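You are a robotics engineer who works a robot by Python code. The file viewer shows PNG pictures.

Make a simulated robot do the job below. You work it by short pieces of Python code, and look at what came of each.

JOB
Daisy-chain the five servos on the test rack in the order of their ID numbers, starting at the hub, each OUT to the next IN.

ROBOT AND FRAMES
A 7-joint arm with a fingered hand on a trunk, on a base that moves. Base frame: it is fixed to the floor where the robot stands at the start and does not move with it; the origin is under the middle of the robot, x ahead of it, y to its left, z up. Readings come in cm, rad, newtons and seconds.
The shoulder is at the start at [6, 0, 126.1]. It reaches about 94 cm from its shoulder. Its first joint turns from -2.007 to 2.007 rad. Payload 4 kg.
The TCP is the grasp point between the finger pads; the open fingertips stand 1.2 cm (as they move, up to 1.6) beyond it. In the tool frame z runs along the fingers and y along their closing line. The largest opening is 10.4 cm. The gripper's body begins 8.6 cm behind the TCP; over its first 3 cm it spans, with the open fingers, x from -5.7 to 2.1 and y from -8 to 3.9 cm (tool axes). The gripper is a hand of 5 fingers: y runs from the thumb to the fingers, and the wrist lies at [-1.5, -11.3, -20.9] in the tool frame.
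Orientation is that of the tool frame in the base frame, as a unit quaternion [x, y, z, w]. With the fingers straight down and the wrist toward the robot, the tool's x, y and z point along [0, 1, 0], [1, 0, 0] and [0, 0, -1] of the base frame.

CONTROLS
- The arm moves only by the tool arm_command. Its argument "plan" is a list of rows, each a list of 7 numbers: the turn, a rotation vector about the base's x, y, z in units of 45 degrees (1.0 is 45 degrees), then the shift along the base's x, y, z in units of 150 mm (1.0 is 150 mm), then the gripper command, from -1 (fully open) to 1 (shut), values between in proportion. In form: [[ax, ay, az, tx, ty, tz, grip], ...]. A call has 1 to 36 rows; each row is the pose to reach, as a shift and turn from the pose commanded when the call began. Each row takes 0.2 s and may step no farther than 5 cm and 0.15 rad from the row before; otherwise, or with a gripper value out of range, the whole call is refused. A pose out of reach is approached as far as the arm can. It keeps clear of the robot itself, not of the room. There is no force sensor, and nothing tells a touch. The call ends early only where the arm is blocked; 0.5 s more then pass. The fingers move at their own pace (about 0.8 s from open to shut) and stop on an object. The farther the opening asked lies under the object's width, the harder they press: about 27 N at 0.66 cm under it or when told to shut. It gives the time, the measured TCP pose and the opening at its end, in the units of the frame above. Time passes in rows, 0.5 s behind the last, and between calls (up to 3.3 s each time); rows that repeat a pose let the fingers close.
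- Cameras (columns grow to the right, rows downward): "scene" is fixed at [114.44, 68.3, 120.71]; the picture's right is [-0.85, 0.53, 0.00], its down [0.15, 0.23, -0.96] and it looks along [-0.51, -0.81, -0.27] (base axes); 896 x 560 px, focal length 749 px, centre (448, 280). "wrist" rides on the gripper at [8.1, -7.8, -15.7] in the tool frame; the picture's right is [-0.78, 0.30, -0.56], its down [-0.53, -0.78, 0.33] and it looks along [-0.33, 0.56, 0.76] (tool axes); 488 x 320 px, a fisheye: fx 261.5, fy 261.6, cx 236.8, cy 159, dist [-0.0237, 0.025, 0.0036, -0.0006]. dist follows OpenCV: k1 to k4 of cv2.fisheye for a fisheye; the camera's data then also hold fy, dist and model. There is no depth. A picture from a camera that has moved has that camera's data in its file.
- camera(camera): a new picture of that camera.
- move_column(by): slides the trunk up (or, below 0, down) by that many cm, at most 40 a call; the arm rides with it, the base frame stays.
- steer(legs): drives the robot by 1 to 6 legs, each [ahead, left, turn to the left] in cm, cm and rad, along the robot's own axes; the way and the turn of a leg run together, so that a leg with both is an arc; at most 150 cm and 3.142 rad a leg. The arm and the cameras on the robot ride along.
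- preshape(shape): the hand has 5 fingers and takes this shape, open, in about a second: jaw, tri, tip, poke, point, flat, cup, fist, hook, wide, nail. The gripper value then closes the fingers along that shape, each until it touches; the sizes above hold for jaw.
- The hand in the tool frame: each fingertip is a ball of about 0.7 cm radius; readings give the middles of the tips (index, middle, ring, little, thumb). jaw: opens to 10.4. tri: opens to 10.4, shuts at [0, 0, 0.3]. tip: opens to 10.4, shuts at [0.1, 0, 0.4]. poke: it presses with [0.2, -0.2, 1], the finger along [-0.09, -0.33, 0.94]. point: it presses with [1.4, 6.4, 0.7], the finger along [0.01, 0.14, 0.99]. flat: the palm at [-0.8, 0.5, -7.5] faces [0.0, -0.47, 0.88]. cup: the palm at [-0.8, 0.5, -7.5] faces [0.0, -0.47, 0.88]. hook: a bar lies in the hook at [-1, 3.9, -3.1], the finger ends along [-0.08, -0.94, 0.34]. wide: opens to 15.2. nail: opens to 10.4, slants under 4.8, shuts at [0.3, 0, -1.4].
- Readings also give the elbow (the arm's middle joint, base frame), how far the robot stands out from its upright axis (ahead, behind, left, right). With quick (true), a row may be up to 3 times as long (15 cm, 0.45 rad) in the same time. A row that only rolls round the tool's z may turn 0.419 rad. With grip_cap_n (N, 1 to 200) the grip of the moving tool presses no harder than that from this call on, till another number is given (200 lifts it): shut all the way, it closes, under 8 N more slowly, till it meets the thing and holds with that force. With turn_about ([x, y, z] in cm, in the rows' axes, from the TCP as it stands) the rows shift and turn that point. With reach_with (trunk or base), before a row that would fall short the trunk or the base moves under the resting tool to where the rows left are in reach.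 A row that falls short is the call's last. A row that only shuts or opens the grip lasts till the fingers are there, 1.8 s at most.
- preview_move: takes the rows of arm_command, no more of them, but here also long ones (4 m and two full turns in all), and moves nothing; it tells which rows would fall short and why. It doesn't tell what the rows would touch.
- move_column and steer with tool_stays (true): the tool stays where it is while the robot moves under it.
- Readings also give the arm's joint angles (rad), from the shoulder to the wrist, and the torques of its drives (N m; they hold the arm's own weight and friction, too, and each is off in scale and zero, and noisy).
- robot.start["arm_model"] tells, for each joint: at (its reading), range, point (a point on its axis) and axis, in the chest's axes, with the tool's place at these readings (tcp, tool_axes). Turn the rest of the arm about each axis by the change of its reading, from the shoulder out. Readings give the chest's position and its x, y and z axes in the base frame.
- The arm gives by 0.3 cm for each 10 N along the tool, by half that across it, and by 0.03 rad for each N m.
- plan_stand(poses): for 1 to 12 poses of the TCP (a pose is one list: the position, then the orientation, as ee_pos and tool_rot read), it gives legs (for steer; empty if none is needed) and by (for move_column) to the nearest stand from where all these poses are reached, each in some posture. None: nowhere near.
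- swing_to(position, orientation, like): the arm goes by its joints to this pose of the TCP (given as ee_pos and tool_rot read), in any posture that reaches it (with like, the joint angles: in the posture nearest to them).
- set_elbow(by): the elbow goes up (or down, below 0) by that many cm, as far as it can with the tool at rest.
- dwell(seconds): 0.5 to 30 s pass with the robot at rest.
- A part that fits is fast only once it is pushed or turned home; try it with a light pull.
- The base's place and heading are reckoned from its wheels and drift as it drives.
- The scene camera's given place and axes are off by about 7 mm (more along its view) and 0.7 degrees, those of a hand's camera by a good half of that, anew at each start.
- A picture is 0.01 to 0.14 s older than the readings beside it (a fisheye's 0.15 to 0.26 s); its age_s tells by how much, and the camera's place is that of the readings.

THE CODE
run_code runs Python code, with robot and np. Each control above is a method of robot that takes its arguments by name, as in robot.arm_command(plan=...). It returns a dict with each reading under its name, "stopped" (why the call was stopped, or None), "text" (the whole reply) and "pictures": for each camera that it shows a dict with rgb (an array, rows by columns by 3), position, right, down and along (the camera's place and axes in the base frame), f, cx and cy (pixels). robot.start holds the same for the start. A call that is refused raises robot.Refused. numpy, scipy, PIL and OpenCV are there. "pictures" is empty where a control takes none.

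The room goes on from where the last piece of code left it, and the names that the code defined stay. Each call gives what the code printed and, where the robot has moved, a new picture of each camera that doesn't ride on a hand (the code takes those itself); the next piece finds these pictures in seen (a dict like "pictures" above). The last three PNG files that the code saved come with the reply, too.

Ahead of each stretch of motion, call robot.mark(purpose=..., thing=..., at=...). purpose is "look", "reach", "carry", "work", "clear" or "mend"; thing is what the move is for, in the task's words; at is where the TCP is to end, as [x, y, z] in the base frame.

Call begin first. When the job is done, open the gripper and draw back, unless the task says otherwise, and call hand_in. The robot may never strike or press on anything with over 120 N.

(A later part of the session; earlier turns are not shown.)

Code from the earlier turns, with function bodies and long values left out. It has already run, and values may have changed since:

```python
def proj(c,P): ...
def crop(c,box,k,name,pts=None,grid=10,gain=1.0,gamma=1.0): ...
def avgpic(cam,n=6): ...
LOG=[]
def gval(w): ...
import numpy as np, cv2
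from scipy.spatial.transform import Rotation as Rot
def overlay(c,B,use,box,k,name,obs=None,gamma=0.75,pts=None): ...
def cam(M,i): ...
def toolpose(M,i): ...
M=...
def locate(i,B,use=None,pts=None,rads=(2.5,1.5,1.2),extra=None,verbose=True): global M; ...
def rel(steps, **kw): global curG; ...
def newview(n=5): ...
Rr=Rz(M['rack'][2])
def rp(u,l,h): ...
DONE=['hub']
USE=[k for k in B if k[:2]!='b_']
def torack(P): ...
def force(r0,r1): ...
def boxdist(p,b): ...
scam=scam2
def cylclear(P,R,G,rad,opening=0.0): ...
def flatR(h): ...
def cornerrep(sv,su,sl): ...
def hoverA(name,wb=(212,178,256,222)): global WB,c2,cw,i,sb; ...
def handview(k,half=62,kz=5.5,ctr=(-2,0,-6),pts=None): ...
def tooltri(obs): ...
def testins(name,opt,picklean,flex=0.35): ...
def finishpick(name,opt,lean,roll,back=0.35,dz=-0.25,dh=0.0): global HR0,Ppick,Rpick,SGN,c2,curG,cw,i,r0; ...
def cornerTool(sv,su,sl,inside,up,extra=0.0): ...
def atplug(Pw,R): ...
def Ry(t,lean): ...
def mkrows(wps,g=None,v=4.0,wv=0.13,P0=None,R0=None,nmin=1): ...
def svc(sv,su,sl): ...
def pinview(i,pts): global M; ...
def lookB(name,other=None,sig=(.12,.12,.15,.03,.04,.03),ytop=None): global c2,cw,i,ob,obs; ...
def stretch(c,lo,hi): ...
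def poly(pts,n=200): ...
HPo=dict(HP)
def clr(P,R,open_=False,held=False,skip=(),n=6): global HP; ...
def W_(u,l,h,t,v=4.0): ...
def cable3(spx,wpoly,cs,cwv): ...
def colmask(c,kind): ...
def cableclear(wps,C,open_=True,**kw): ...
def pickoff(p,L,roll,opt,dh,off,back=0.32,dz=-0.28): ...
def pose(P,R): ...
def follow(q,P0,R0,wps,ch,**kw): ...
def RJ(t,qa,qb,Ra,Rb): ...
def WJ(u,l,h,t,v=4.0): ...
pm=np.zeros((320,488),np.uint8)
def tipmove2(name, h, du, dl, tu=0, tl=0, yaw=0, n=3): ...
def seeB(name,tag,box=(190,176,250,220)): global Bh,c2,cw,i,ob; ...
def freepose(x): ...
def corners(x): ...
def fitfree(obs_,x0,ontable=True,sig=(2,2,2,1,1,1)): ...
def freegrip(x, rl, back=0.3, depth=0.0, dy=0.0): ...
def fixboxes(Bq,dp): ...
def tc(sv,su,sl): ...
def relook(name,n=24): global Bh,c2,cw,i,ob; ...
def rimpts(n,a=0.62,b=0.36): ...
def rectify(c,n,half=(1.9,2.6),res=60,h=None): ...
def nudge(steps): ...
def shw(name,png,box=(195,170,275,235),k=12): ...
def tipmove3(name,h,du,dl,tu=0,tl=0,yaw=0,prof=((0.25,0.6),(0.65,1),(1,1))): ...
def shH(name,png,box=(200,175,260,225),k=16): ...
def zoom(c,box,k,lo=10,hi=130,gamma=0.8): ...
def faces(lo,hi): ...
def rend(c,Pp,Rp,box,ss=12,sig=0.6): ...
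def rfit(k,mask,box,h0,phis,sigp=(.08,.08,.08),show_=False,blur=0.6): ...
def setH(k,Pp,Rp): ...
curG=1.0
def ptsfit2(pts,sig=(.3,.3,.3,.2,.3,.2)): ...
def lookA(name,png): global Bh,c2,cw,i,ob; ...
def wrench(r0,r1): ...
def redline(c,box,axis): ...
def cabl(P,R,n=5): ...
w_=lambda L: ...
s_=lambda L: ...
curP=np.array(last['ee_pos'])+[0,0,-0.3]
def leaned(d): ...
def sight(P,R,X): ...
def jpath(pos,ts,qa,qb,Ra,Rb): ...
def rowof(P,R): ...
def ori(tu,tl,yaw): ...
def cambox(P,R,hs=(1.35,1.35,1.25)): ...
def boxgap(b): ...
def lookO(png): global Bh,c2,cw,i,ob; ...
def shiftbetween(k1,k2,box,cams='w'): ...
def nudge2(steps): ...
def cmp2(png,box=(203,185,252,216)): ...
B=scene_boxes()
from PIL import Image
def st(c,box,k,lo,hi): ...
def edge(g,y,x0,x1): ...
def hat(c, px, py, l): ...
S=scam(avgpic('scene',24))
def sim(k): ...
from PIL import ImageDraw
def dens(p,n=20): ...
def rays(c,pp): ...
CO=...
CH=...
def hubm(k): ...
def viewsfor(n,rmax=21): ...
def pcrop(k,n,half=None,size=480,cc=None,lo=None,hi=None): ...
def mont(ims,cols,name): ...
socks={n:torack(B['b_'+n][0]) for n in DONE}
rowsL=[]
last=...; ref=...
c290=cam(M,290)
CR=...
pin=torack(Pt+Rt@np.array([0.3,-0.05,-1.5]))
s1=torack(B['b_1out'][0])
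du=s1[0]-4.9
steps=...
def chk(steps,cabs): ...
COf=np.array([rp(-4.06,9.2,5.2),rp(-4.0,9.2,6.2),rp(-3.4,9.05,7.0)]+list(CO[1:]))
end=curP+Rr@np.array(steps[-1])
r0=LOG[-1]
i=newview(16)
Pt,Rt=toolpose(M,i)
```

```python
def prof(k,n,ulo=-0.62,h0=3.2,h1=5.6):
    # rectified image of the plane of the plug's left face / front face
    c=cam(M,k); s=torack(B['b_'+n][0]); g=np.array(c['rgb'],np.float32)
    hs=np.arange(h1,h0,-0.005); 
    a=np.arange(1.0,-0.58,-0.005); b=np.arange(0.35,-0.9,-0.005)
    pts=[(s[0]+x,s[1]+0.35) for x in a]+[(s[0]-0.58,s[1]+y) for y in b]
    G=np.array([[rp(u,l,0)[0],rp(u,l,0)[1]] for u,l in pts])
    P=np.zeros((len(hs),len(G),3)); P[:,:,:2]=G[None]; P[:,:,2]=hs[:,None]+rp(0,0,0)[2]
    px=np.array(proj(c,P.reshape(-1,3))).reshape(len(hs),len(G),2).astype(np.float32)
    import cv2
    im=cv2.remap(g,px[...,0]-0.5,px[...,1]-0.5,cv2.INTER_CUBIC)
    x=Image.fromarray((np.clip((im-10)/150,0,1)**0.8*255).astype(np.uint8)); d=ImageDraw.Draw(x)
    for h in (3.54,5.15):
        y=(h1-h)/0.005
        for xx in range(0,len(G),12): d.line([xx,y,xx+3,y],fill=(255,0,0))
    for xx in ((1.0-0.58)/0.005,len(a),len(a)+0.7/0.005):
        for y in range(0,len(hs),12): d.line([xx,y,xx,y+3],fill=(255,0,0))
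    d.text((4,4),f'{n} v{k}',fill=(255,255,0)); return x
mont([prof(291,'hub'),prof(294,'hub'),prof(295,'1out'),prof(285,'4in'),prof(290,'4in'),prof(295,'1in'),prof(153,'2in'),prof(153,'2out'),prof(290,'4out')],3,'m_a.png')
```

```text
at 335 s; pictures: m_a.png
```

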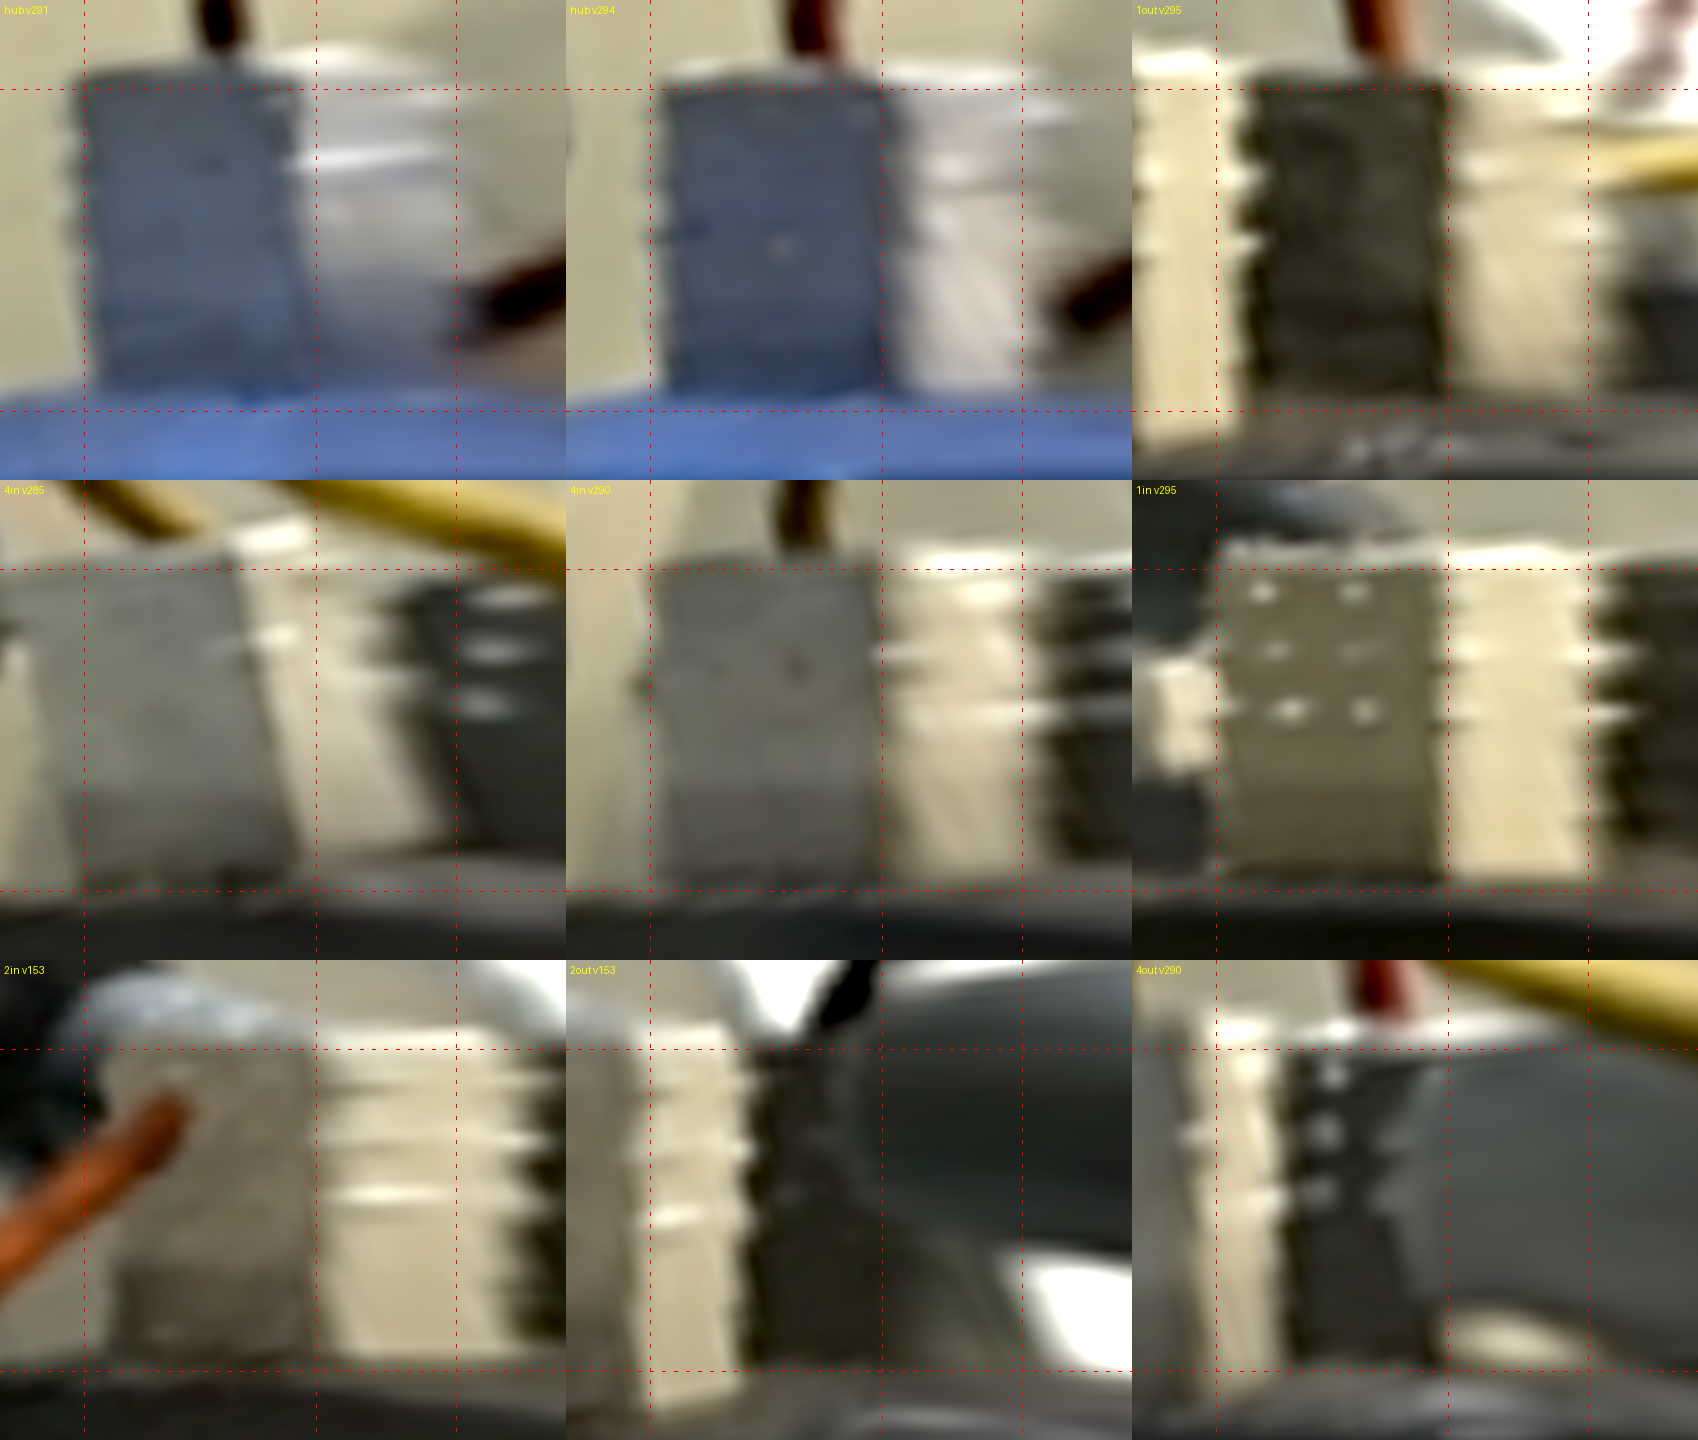

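```python
robot.mark(purpose='work',thing='orange cable plug in ID1 OUT: press it fully home',at=[77.85,-0.72,89.0])
o=Rr@[0.05,-0.05,-0.1]
r=rel([(o,None,1.0),(o+[0,0,-0.2],None,None),(o+[0,0,-0.4],None,None),(o+[0,0,-0.6],None,None),(o+[0,0,-0.8],None,None)],grip_cap_n=24)
i=newview(16)
print(force(r0,LOG[-1]))
locate(i,B,USE,extra=pm>0,rads=(4,3,2,1.5,1.2))
Pt,Rt=toolpose(M,i); print(torack(Pt+Rt@np.array([0.3,-0.05,-1.5])).round(2))
mont([prof(295,'1out'),prof(i,'1out'),prof(293,'hub'),prof(295,'1in'),prof(i,'1in'),prof(289,'4in')],3,'m_a.png')
```

```text
t 336.7 stopped None pos [77.89, -0.91, 88.87] rot [0.708, 0.501, -0.362, 0.343] w 0.84 tips [0.38, 0.86, -1.38] [0.14, -1.11, -1.78]
  q [-0.859, 1.567, -0.66, 1.337, -0.763, 0.799, 1.36] tau [-1.35, -15.87, -1.59, -1.21, 0.56, -0.95, 0.2] elbow [49.06, 26.51, 126.18] chest [20.08, 0.27, 125.92]
(array([ 2.523, -2.167,  8.896]), np.float64(10.621648695392246))
view 296 n 398 rms 0.95 corr [-0.095  0.023 -0.095  0.001  0.002 -0.002] tool [77.884 -0.745 88.778]
[-4.09  9.14  4.16]
at 337 s; pictures: scene, m_a.png
```

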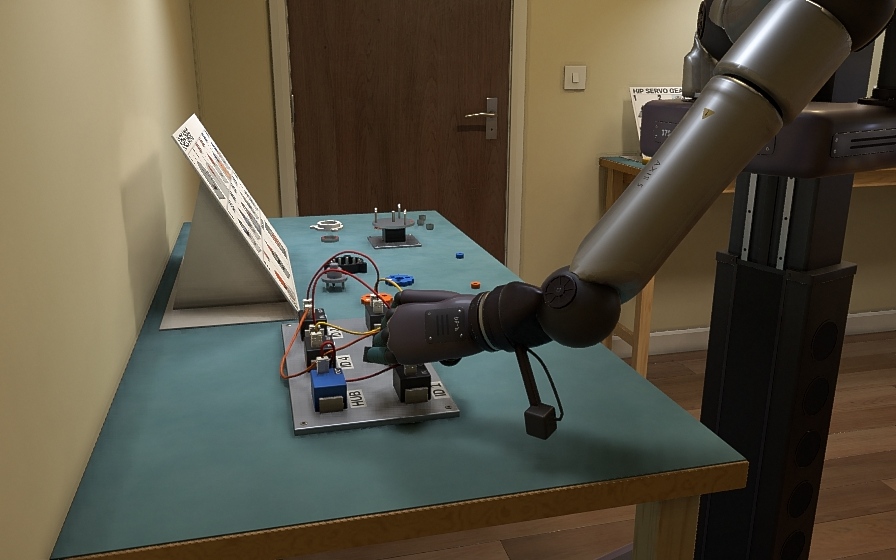

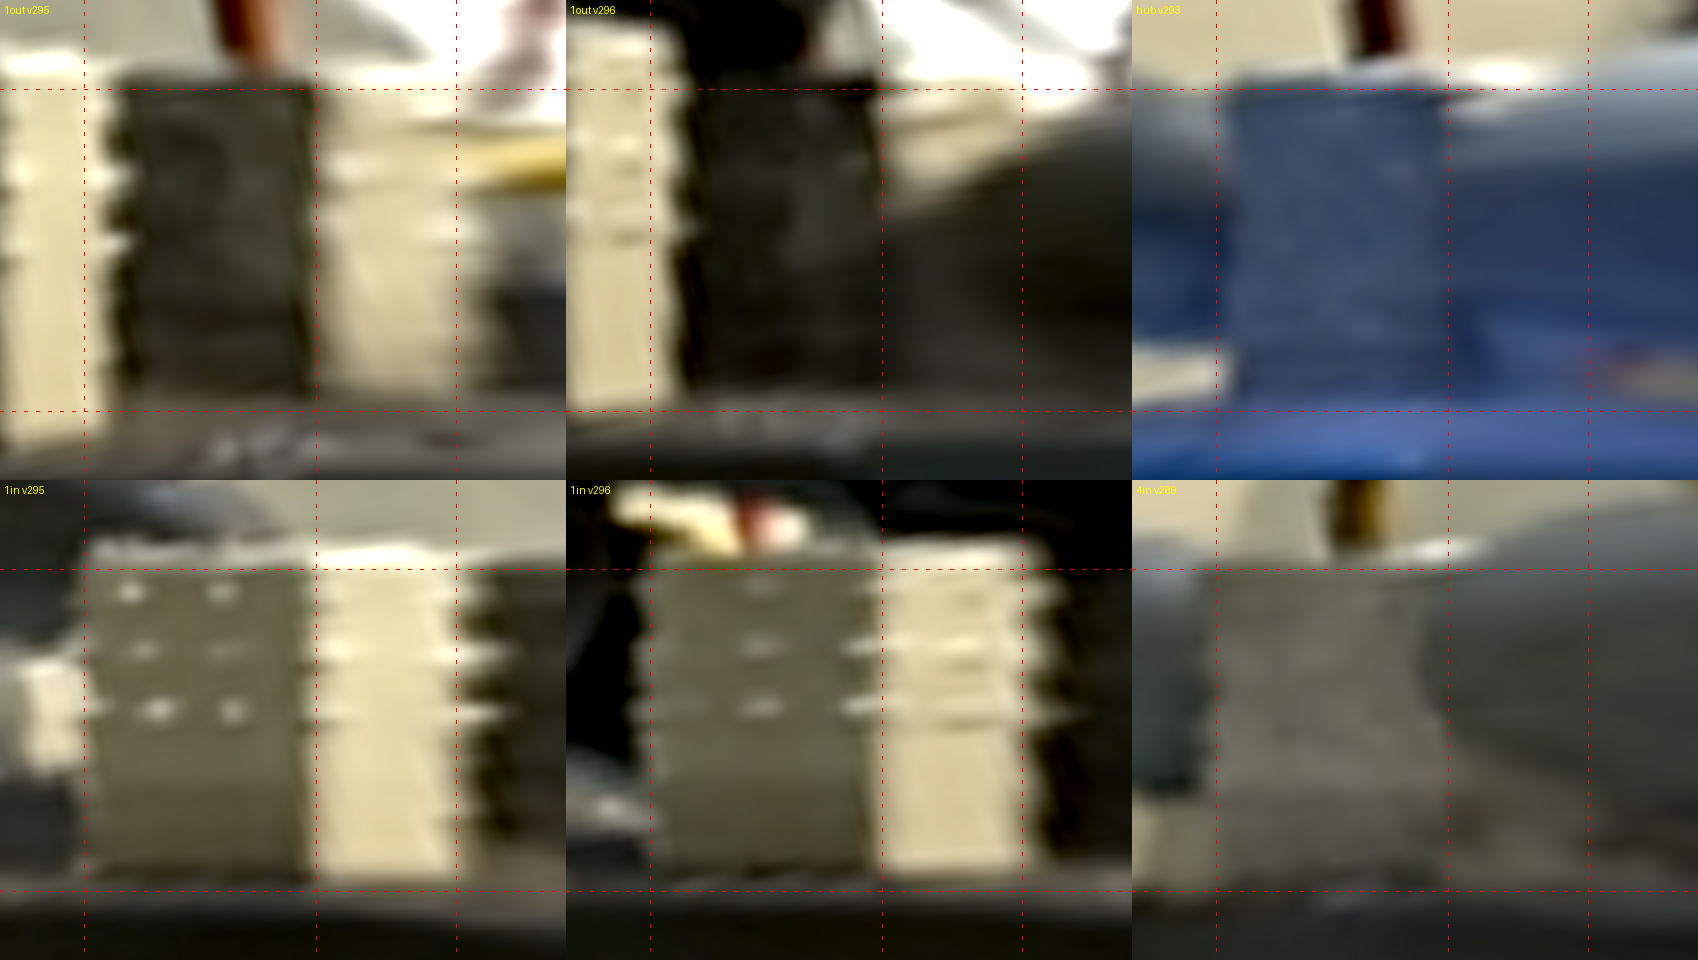

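```python
r=rel([((0,0,-0.1),None,None),((0,0,-0.2),None,None)])
print(force(r0,LOG[-1]))
i=newview(12); locate(i,B,USE,extra=pm>0,rads=(4,3,2,1.5,1.2)); ia=i
robot.mark(purpose='clear',thing='orange cable plug in ID1 OUT',at=[77.85,-0.7,89.45])
r=rel([((0,0,0.4),None,None),((0,0,0.55),None,gval(1.4)),((0,0,0.8),None,gval(2.4)),((0,0,1.15),None,gval(2.7))])
i=newview(16); locate(i,B,USE,extra=pm>0,rads=(4,3,2,1.5,1.2))
Pt,Rt=toolpose(M,i); print(torack(Pt+Rt@np.array([0.3,-0.05,-1.5])).round(2))
mont([prof(295,'1out'),prof(ia,'1out'),prof(i,'1out'),prof(295,'1in'),prof(ia,'1in'),prof(i,'1in')],3,'m_a.png')
```

```text
t 337.7 stopped None pos [77.9, -0.9, 88.87] rot [0.708, 0.499, -0.361, 0.345] w 0.71 tips [0.38, 0.86, -1.38] [0.14, -1.11, -1.78]
  q [-0.859, 1.569, -0.661, 1.333, -0.763, 0.801, 1.361] tau [-1.05, -15.22, -0.11, -1.55, 0.95, -1.97, 0.31] elbow [48.96, 26.47, 126.09] chest [20.07, 0.21, 126.03]
(array([ 1.375, -2.134, 12.878]), np.float64(13.91115540364106))
view 297 n 403 rms 0.94 corr [-0.052 -0.078  0.009 -0.001  0.001 -0.002] tool [77.968 -0.878 88.772]
t 339.1 stopped None pos [77.89, -0.75, 89.43] rot [0.708, 0.502, -0.362, 0.341] w 2.96 tips [0.23, 2.15, -1.3] [0.28, -2.17, -1.5]
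  q [-0.864, 1.548, -0.663, 1.354, -0.763, 0.796, 1.351] tau [-0.19, -19.72, -6.14, -1.45, -0.48, 1.02, -0.04] elbow [48.67, 26.46, 126.64] chest [20.25, 0.33, 126.03]
view 298 n 415 rms 0.93 corr [-0.061  0.017  0.016  0.001  0.001 -0.   ] tool [77.929 -0.74  89.35 ]
[-4.05  9.16  4.74]
at 339 s; pictures: scene, m_a.png
```

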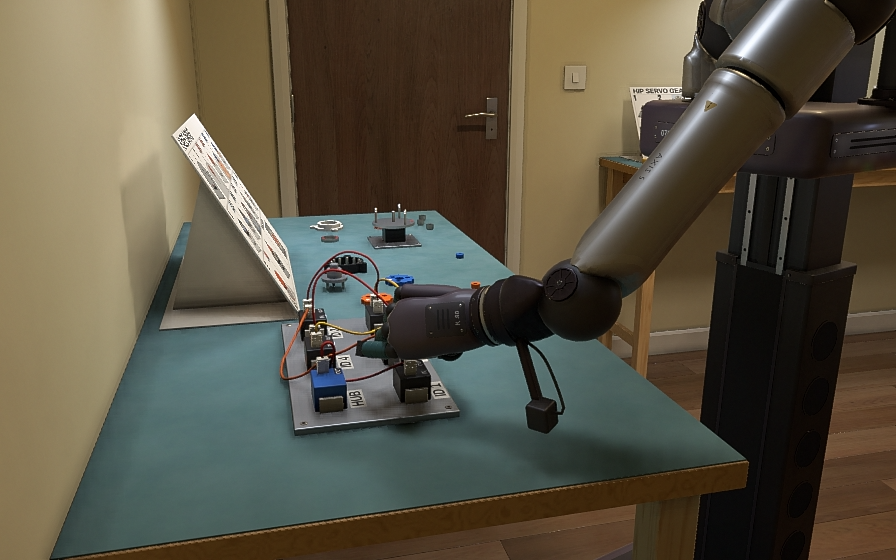

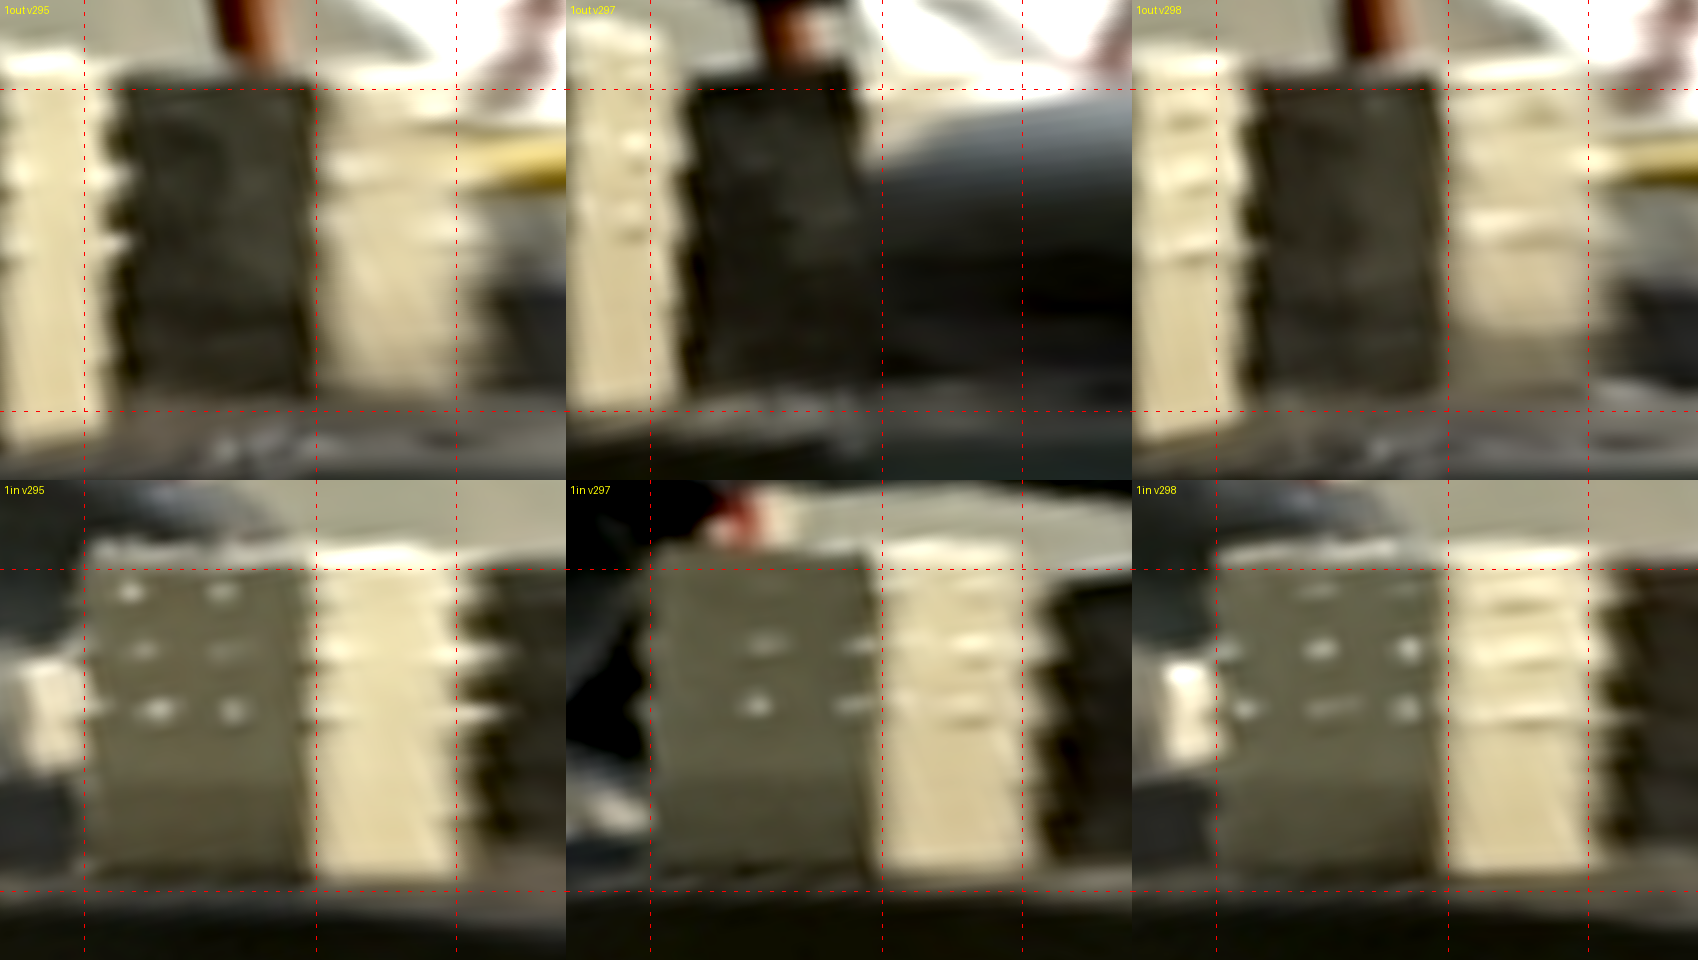

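```python
robot.mark(purpose='mend',thing='orange cable plug in ID1 OUT: press it fully home',at=[77.87,-0.73,89.2])
r0=LOG[-1]
r=rel([((0,0,0),None,1.0)],grip_cap_n=24)
i=newview(12); locate(i,B,USE,extra=pm>0,rads=(4,3,2,1.5,1.2)); ia=i
print(force(r0,LOG[-1]))
Pt,Rt=toolpose(M,i); print(torack(Pt+Rt@np.array([0.3,-0.05,-1.5])).round(2))
overlay(cam(M,i),B,['s1','b_1in','b_1out'],(195,150,275,250),10,'w_a.png',gamma=0.55)
```

```text
t 340.9 stopped None pos [77.87, -0.73, 89.42] rot [0.707, 0.502, -0.362, 0.341] w 0.58 tips [0.41, 0.82, -1.36] [0.25, -1.22, -1.49]
  q [-0.864, 1.548, -0.661, 1.353, -0.763, 0.796, 1.351] tau [0.06, -19.89, -6.39, -1.69, -0.56, 0.93, 0.01] elbow [48.67, 26.46, 126.64] chest [20.23, 0.34, 126.03]
view 299 n 432 rms 0.88 corr [-0.055  0.003  0.073 -0.     0.001 -0.001] tool [77.925 -0.778 89.343]
(array([-1.046,  0.357,  0.186]), np.float64(-0.4683467932291987))
[-4.04  9.12  4.73]
at 341 s; pictures: scene, w_a.png
```

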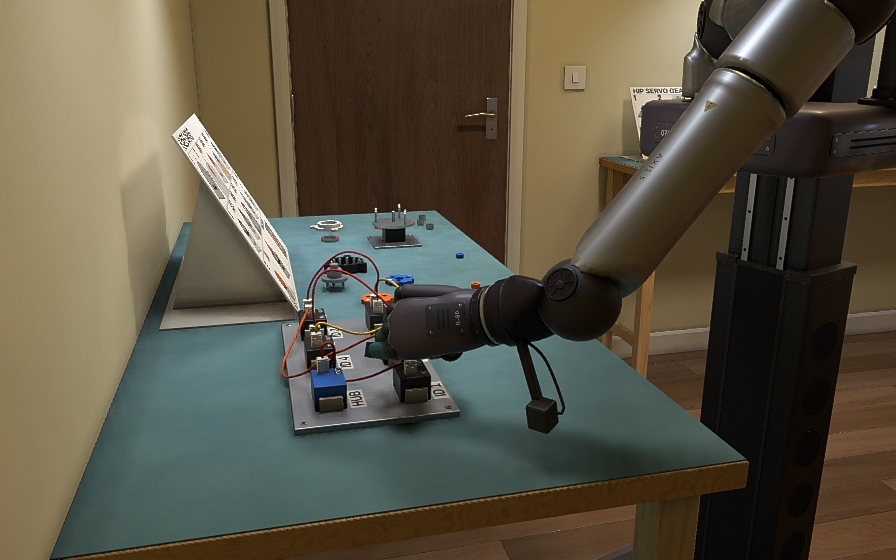

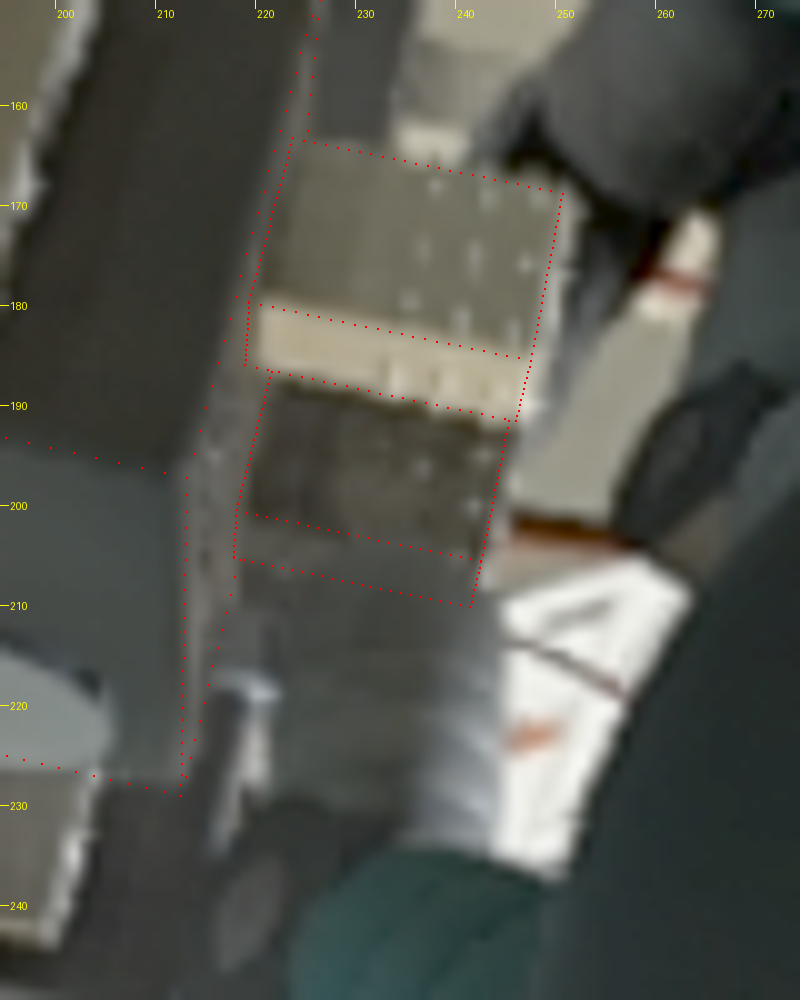

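```python
r=rel([((0,0,-0.2),None,None),((0,0,-0.42),None,None),((0,0,-0.65),None,None),((0,0,-0.88),None,None)])
i=newview(16); locate(i,B,USE,extra=pm>0,rads=(4,3,2,1.5,1.2)); ib=i
print(force(r0,LOG[-1]))
Pt,Rt=toolpose(M,i); print(torack(Pt+Rt@np.array([0.3,-0.05,-1.5])).round(2))
overlay(cam(M,i),B,['s1','b_1in','b_1out'],(195,150,275,250),10,'w_a.png',gamma=0.55)
mont([prof(298,'1out'),prof(ia,'1out'),prof(i,'1out'),prof(298,'1in'),prof(ia,'1in'),prof(i,'1in')],3,'m_a.png')
```

```text
t 342.3 stopped None pos [78.03, -0.83, 89.02] rot [0.709, 0.5, -0.361, 0.343] w 0.58 tips [0.41, 0.82, -1.36] [0.04, -1.12, -1.66]
  q [-0.86, 1.564, -0.663, 1.339, -0.761, 0.798, 1.358] tau [-0.59, -14.98, -0.76, -1.37, 0.74, -1.09, 0.21] elbow [48.81, 26.65, 126.14] chest [20.17, 0.28, 126.09]
view 300 n 418 rms 0.92 corr [-0.058  0.007  0.017  0.001  0.003 -0.002] tool [78.031 -0.825 88.952]
(array([ 1.053, -0.314, 12.899]), np.float64(13.553925105168243))
[-3.92  9.11  4.34]
at 342 s; pictures: scene, w_a.png, m_a.png
```

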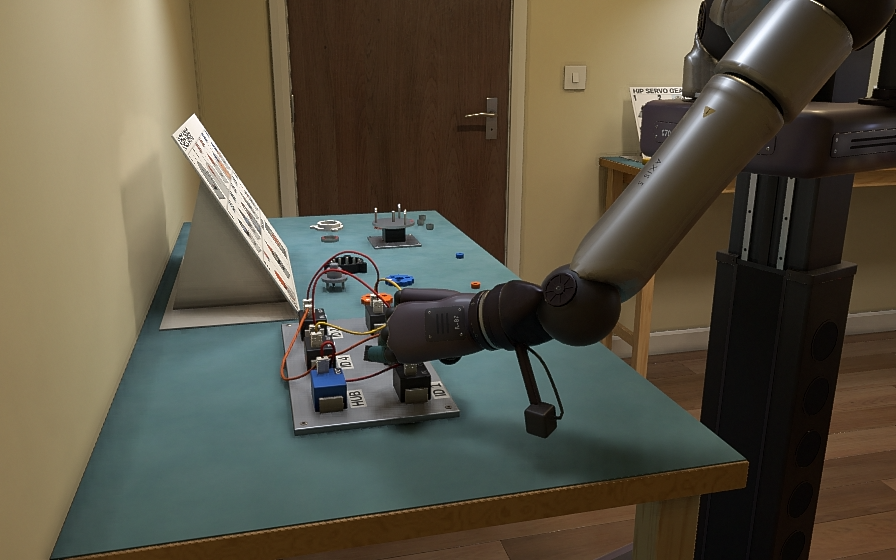

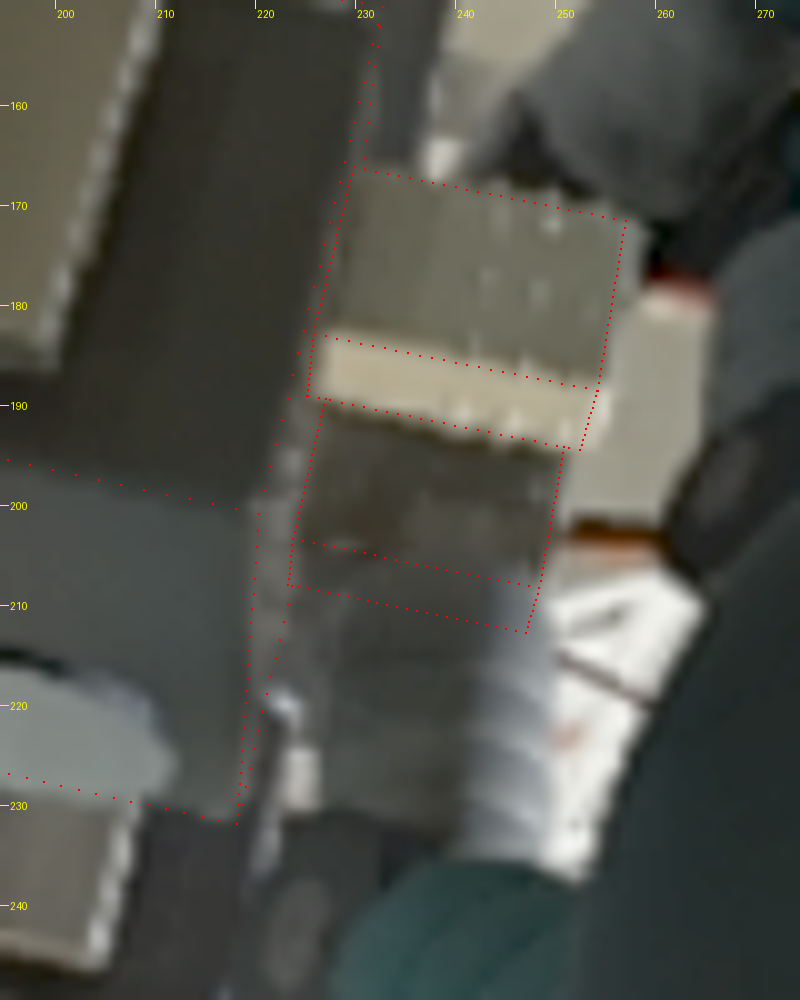

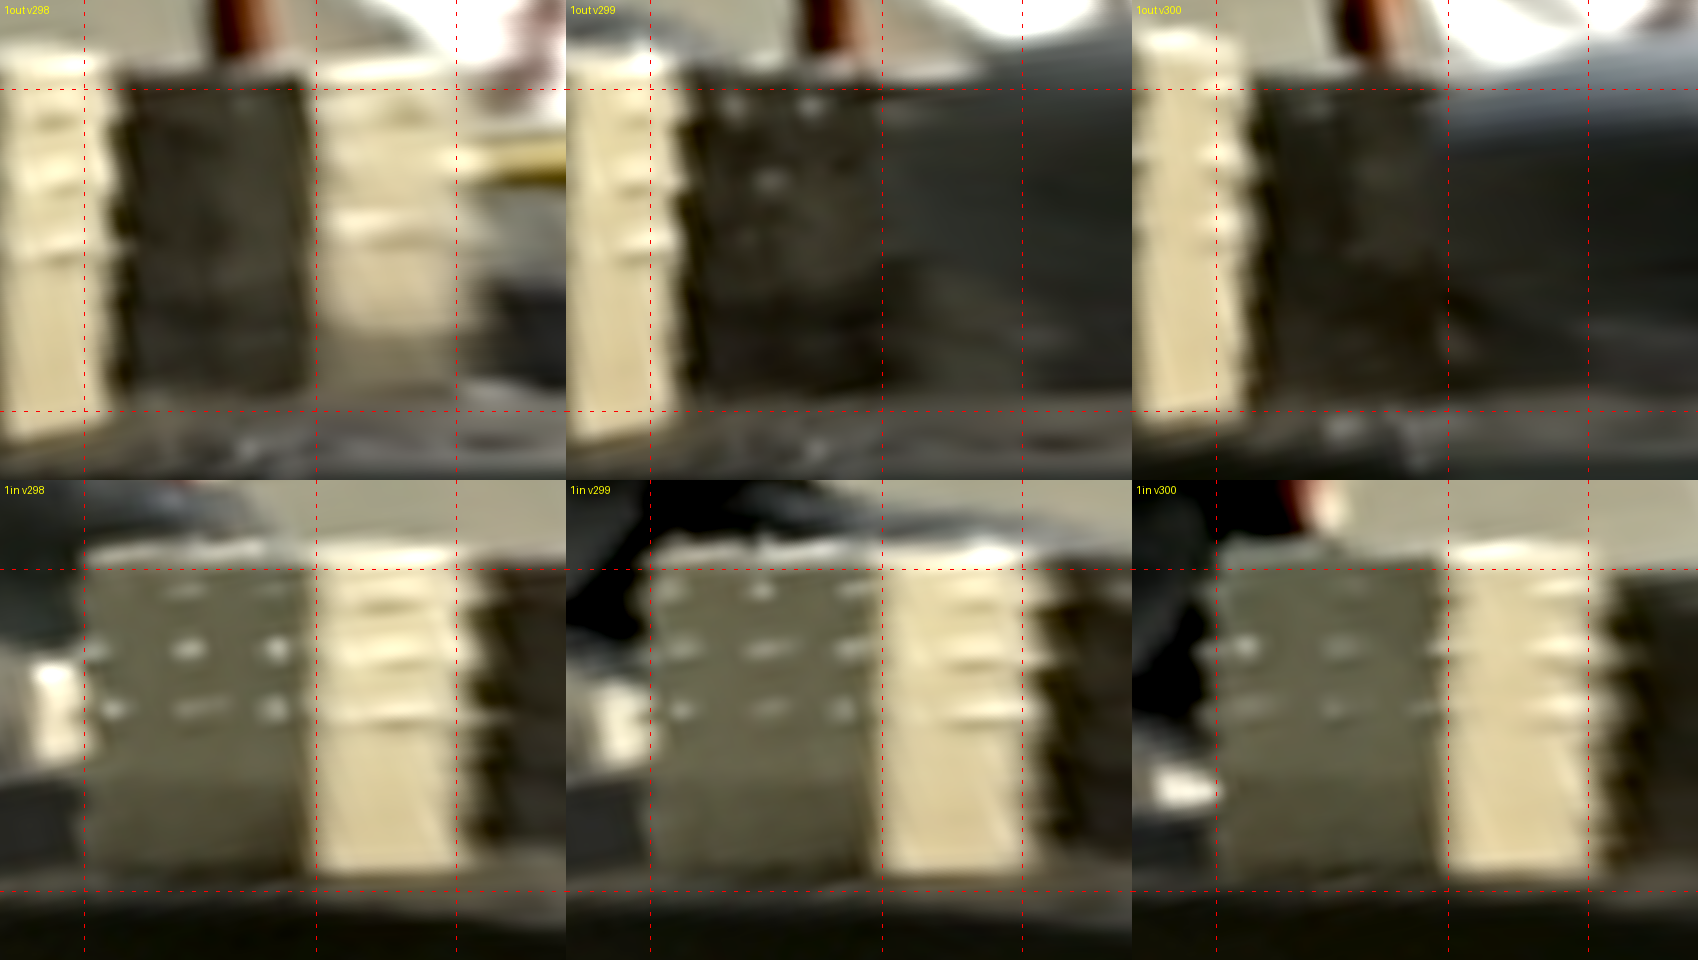

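```python
robot.mark(purpose='clear',thing='orange cable plug in ID1 OUT',at=[77.85,-0.7,89.45])
r=rel([((0,0,0.35),None,None),((0,0,0.42),None,gval(1.4)),((0,0,0.55),None,gval(2.4)),((0,0,0.9),None,gval(2.7))])
i=newview(16); locate(i,B,USE,extra=pm>0,rads=(4,3,2,1.5,1.2))
Pt,Rt=toolpose(M,i); print(torack(Pt+Rt@np.array([0.3,-0.05,-1.5])).round(2))
mont([prof(295,'1out'),prof(298,'1out'),prof(i,'1out'),prof(295,'1in'),prof(298,'1in'),prof(i,'1in')],3,'m_a.png')
```

```text
t 344.1 stopped None pos [77.93, -0.78, 89.38] rot [0.707, 0.502, -0.362, 0.341] w 2.72 tips [0.25, 2.12, -1.37] [0.21, -2.21, -1.45]
  q [-0.864, 1.552, -0.663, 1.349, -0.759, 0.798, 1.349] tau [-0.01, -19.49, -6.53, -0.78, -0.51, 1.02, 0.06] elbow [48.58, 26.6, 126.97] chest [20.23, 0.18, 125.99]
view 301 n 413 rms 0.88 corr [-0.055 -0.046  0.02   0.001  0.002 -0.   ] tool [78.02  -0.703 89.29 ]
[-3.97  9.22  4.68]
at 344 s; pictures: scene, m_a.png
```

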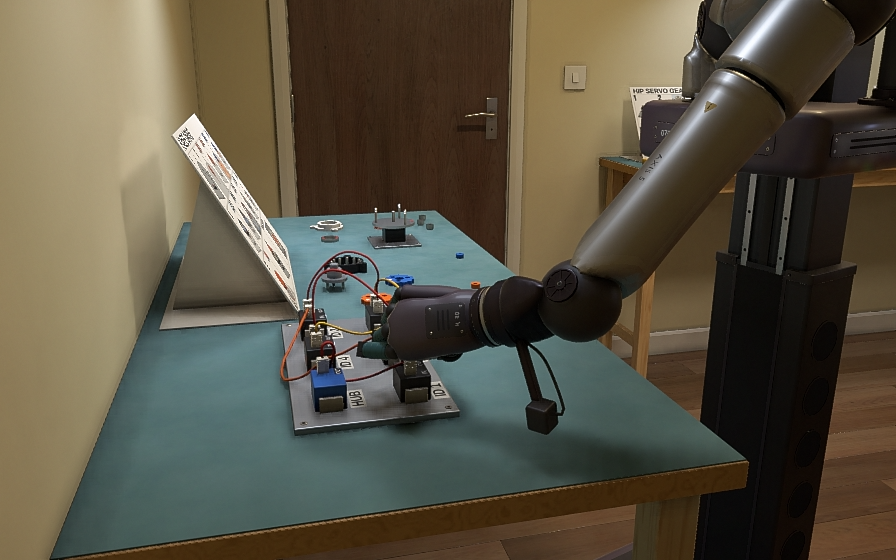

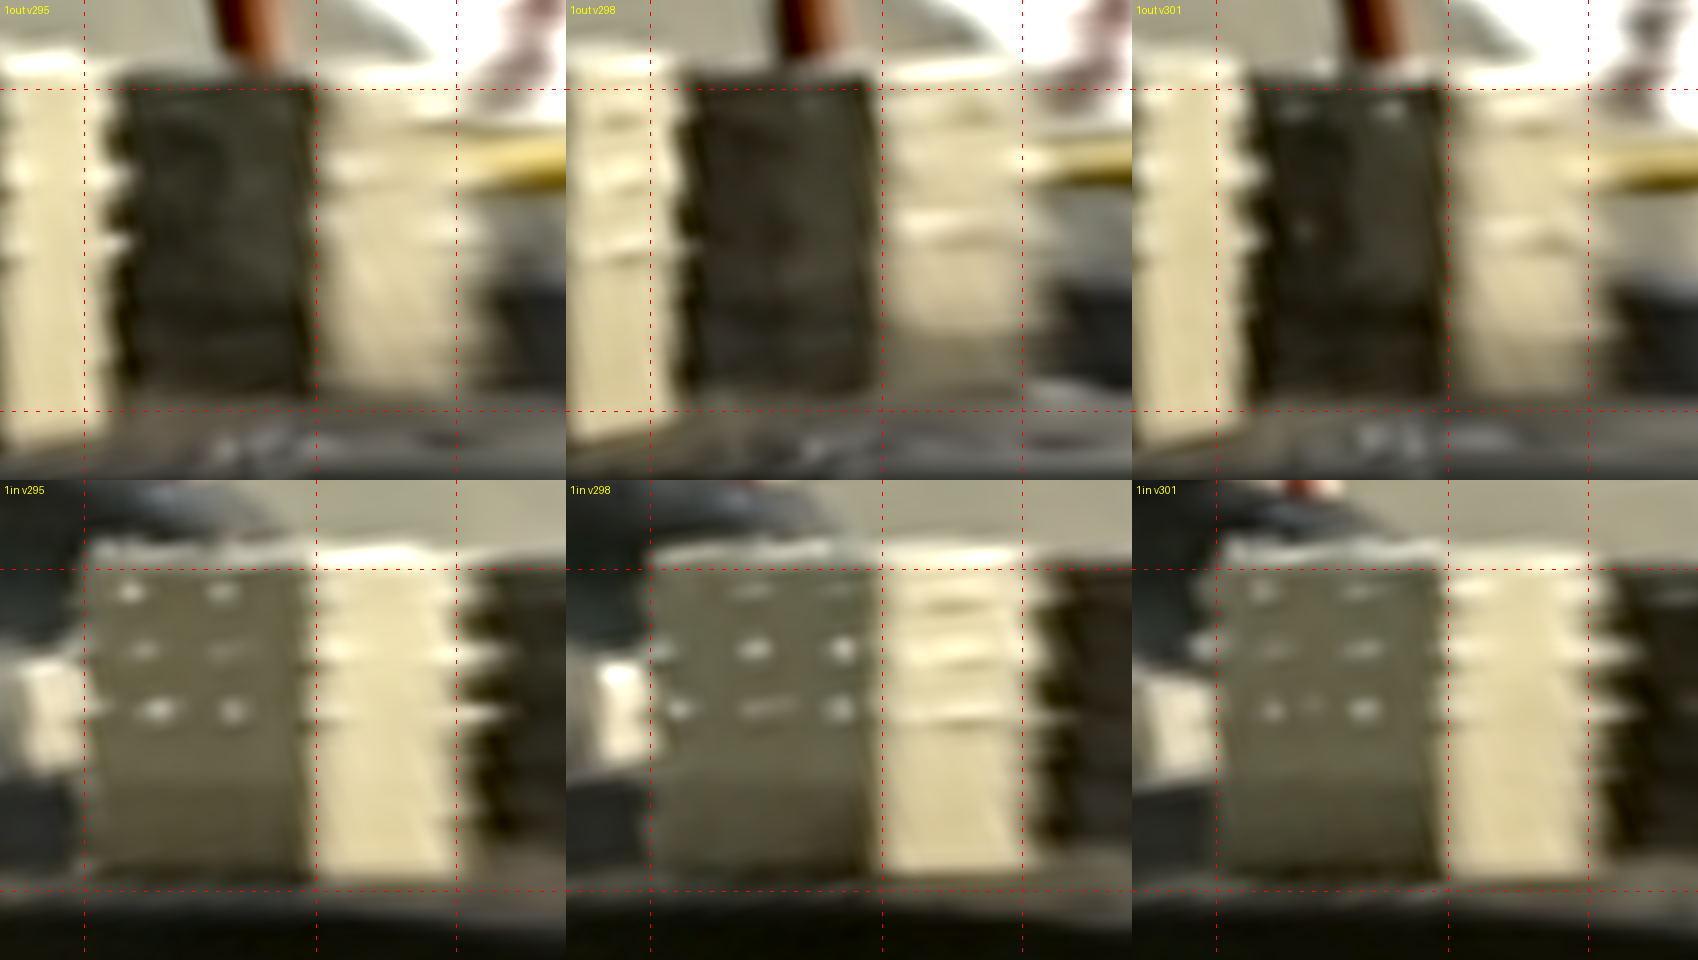

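```python
steps=[(0,0.5,0.5),(0,1.3,1.5),(-0.1,1.9,3.0),(-0.8,2.3,5.2),(-2.4,2.7,8.0),(-5.0,3.1,10.7),(-8.2,3.5,13.0),(-11.4,3.8,14.6),(-13.8,4.0,15.5),(-15,4.0,15.8)]
chk(steps,{'orange':COf,'hubloop':CH,'red':CR[1:]})
gs=[gval(2.7)]*3+[gval(3.5),gval(5),gval(7),gval(9),-1,-1,-1]
pv=robot.preview_move(plan=[[0,0,0,*map(float,Rr@np.array(s)/15),g_] for s,g_ in zip(steps,gs)])['text']; print(pv[:200])
assert 'every row is in reach' in pv
end=curP+Rr@np.array(steps[-1])
robot.mark(purpose='clear',thing='the daisy-chained servos on the test rack',at=[float(x) for x in end])
r=rel([(Rr@np.array(s),None,g_) for s,g_ in zip(steps,gs)])
S=scam(avgpic('scene',32))
overlay(S,B,['b_'+n for n in DONE],(270,240,450,400),9,'s_a.png')
crop(S,(270,240,450,400),9,'s_b.png',grid=0,gamma=0.7)
i=newview(16)
crop(cam(M,i),(0,0,488,320),3,'w_b.png',grid=0,gamma=0.7)
```

```text
[(('thumb', 's1'), (0.4, 1)), (('mdip', 'orange'), (0.4, 1)), (('thumb', 'b_1out'), (0.5, 1)), (('idx', 'red'), (0.6, 1)), (('idx', 'b_1out'), (0.7, 1)), (('mpip', 'orange'), (0.8, 1)), (('idx', 'orange'), (0.9, 2)), (('idx', 's1'), (0.9, 1)), (('dip', 'orange'), (1.0, 1)), (('thumb', 'orange'), (1.0, 1)), (('mdip', 'b_1out'), (1.0, 1)), (('thumb', 'b_1in'), (1.1, 2)), (('rpip', 'orange'), (1.1, 1)), (('mdip', 'b_1in'), (1.1, 1))]
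every row is in reach
fingertips at the last pose, as now bent (base frame): [[67.1, 8.4, 106.0], [65.1, 11.4, 108.4], [64.4, 11.5, 110.2], [64.3, 11.4, 111.4], [63.0, 9.6, 105.6]]
t 346.6 stopped None pos [64.81, 7.66, 105.25] rot [0.707, 0.502, -0.362, 0.342] w 9.74 tips [-0.04, 5.77, 0.32] [0.05, -6.06, 0.06]
  q [-1.264, 1.056, -0.675, 1.833, -0.735, 0.963, 1.314] tau [-0.1, -16.31, -4.96, -2.41, -0.56, 0.98, -0.03] elbow [35.37, 29.26, 143.55] chest [20.23, 0.28, 126.05]
at 356 s; pictures: scene, s_a.png, s_b.png, w_b.png
```

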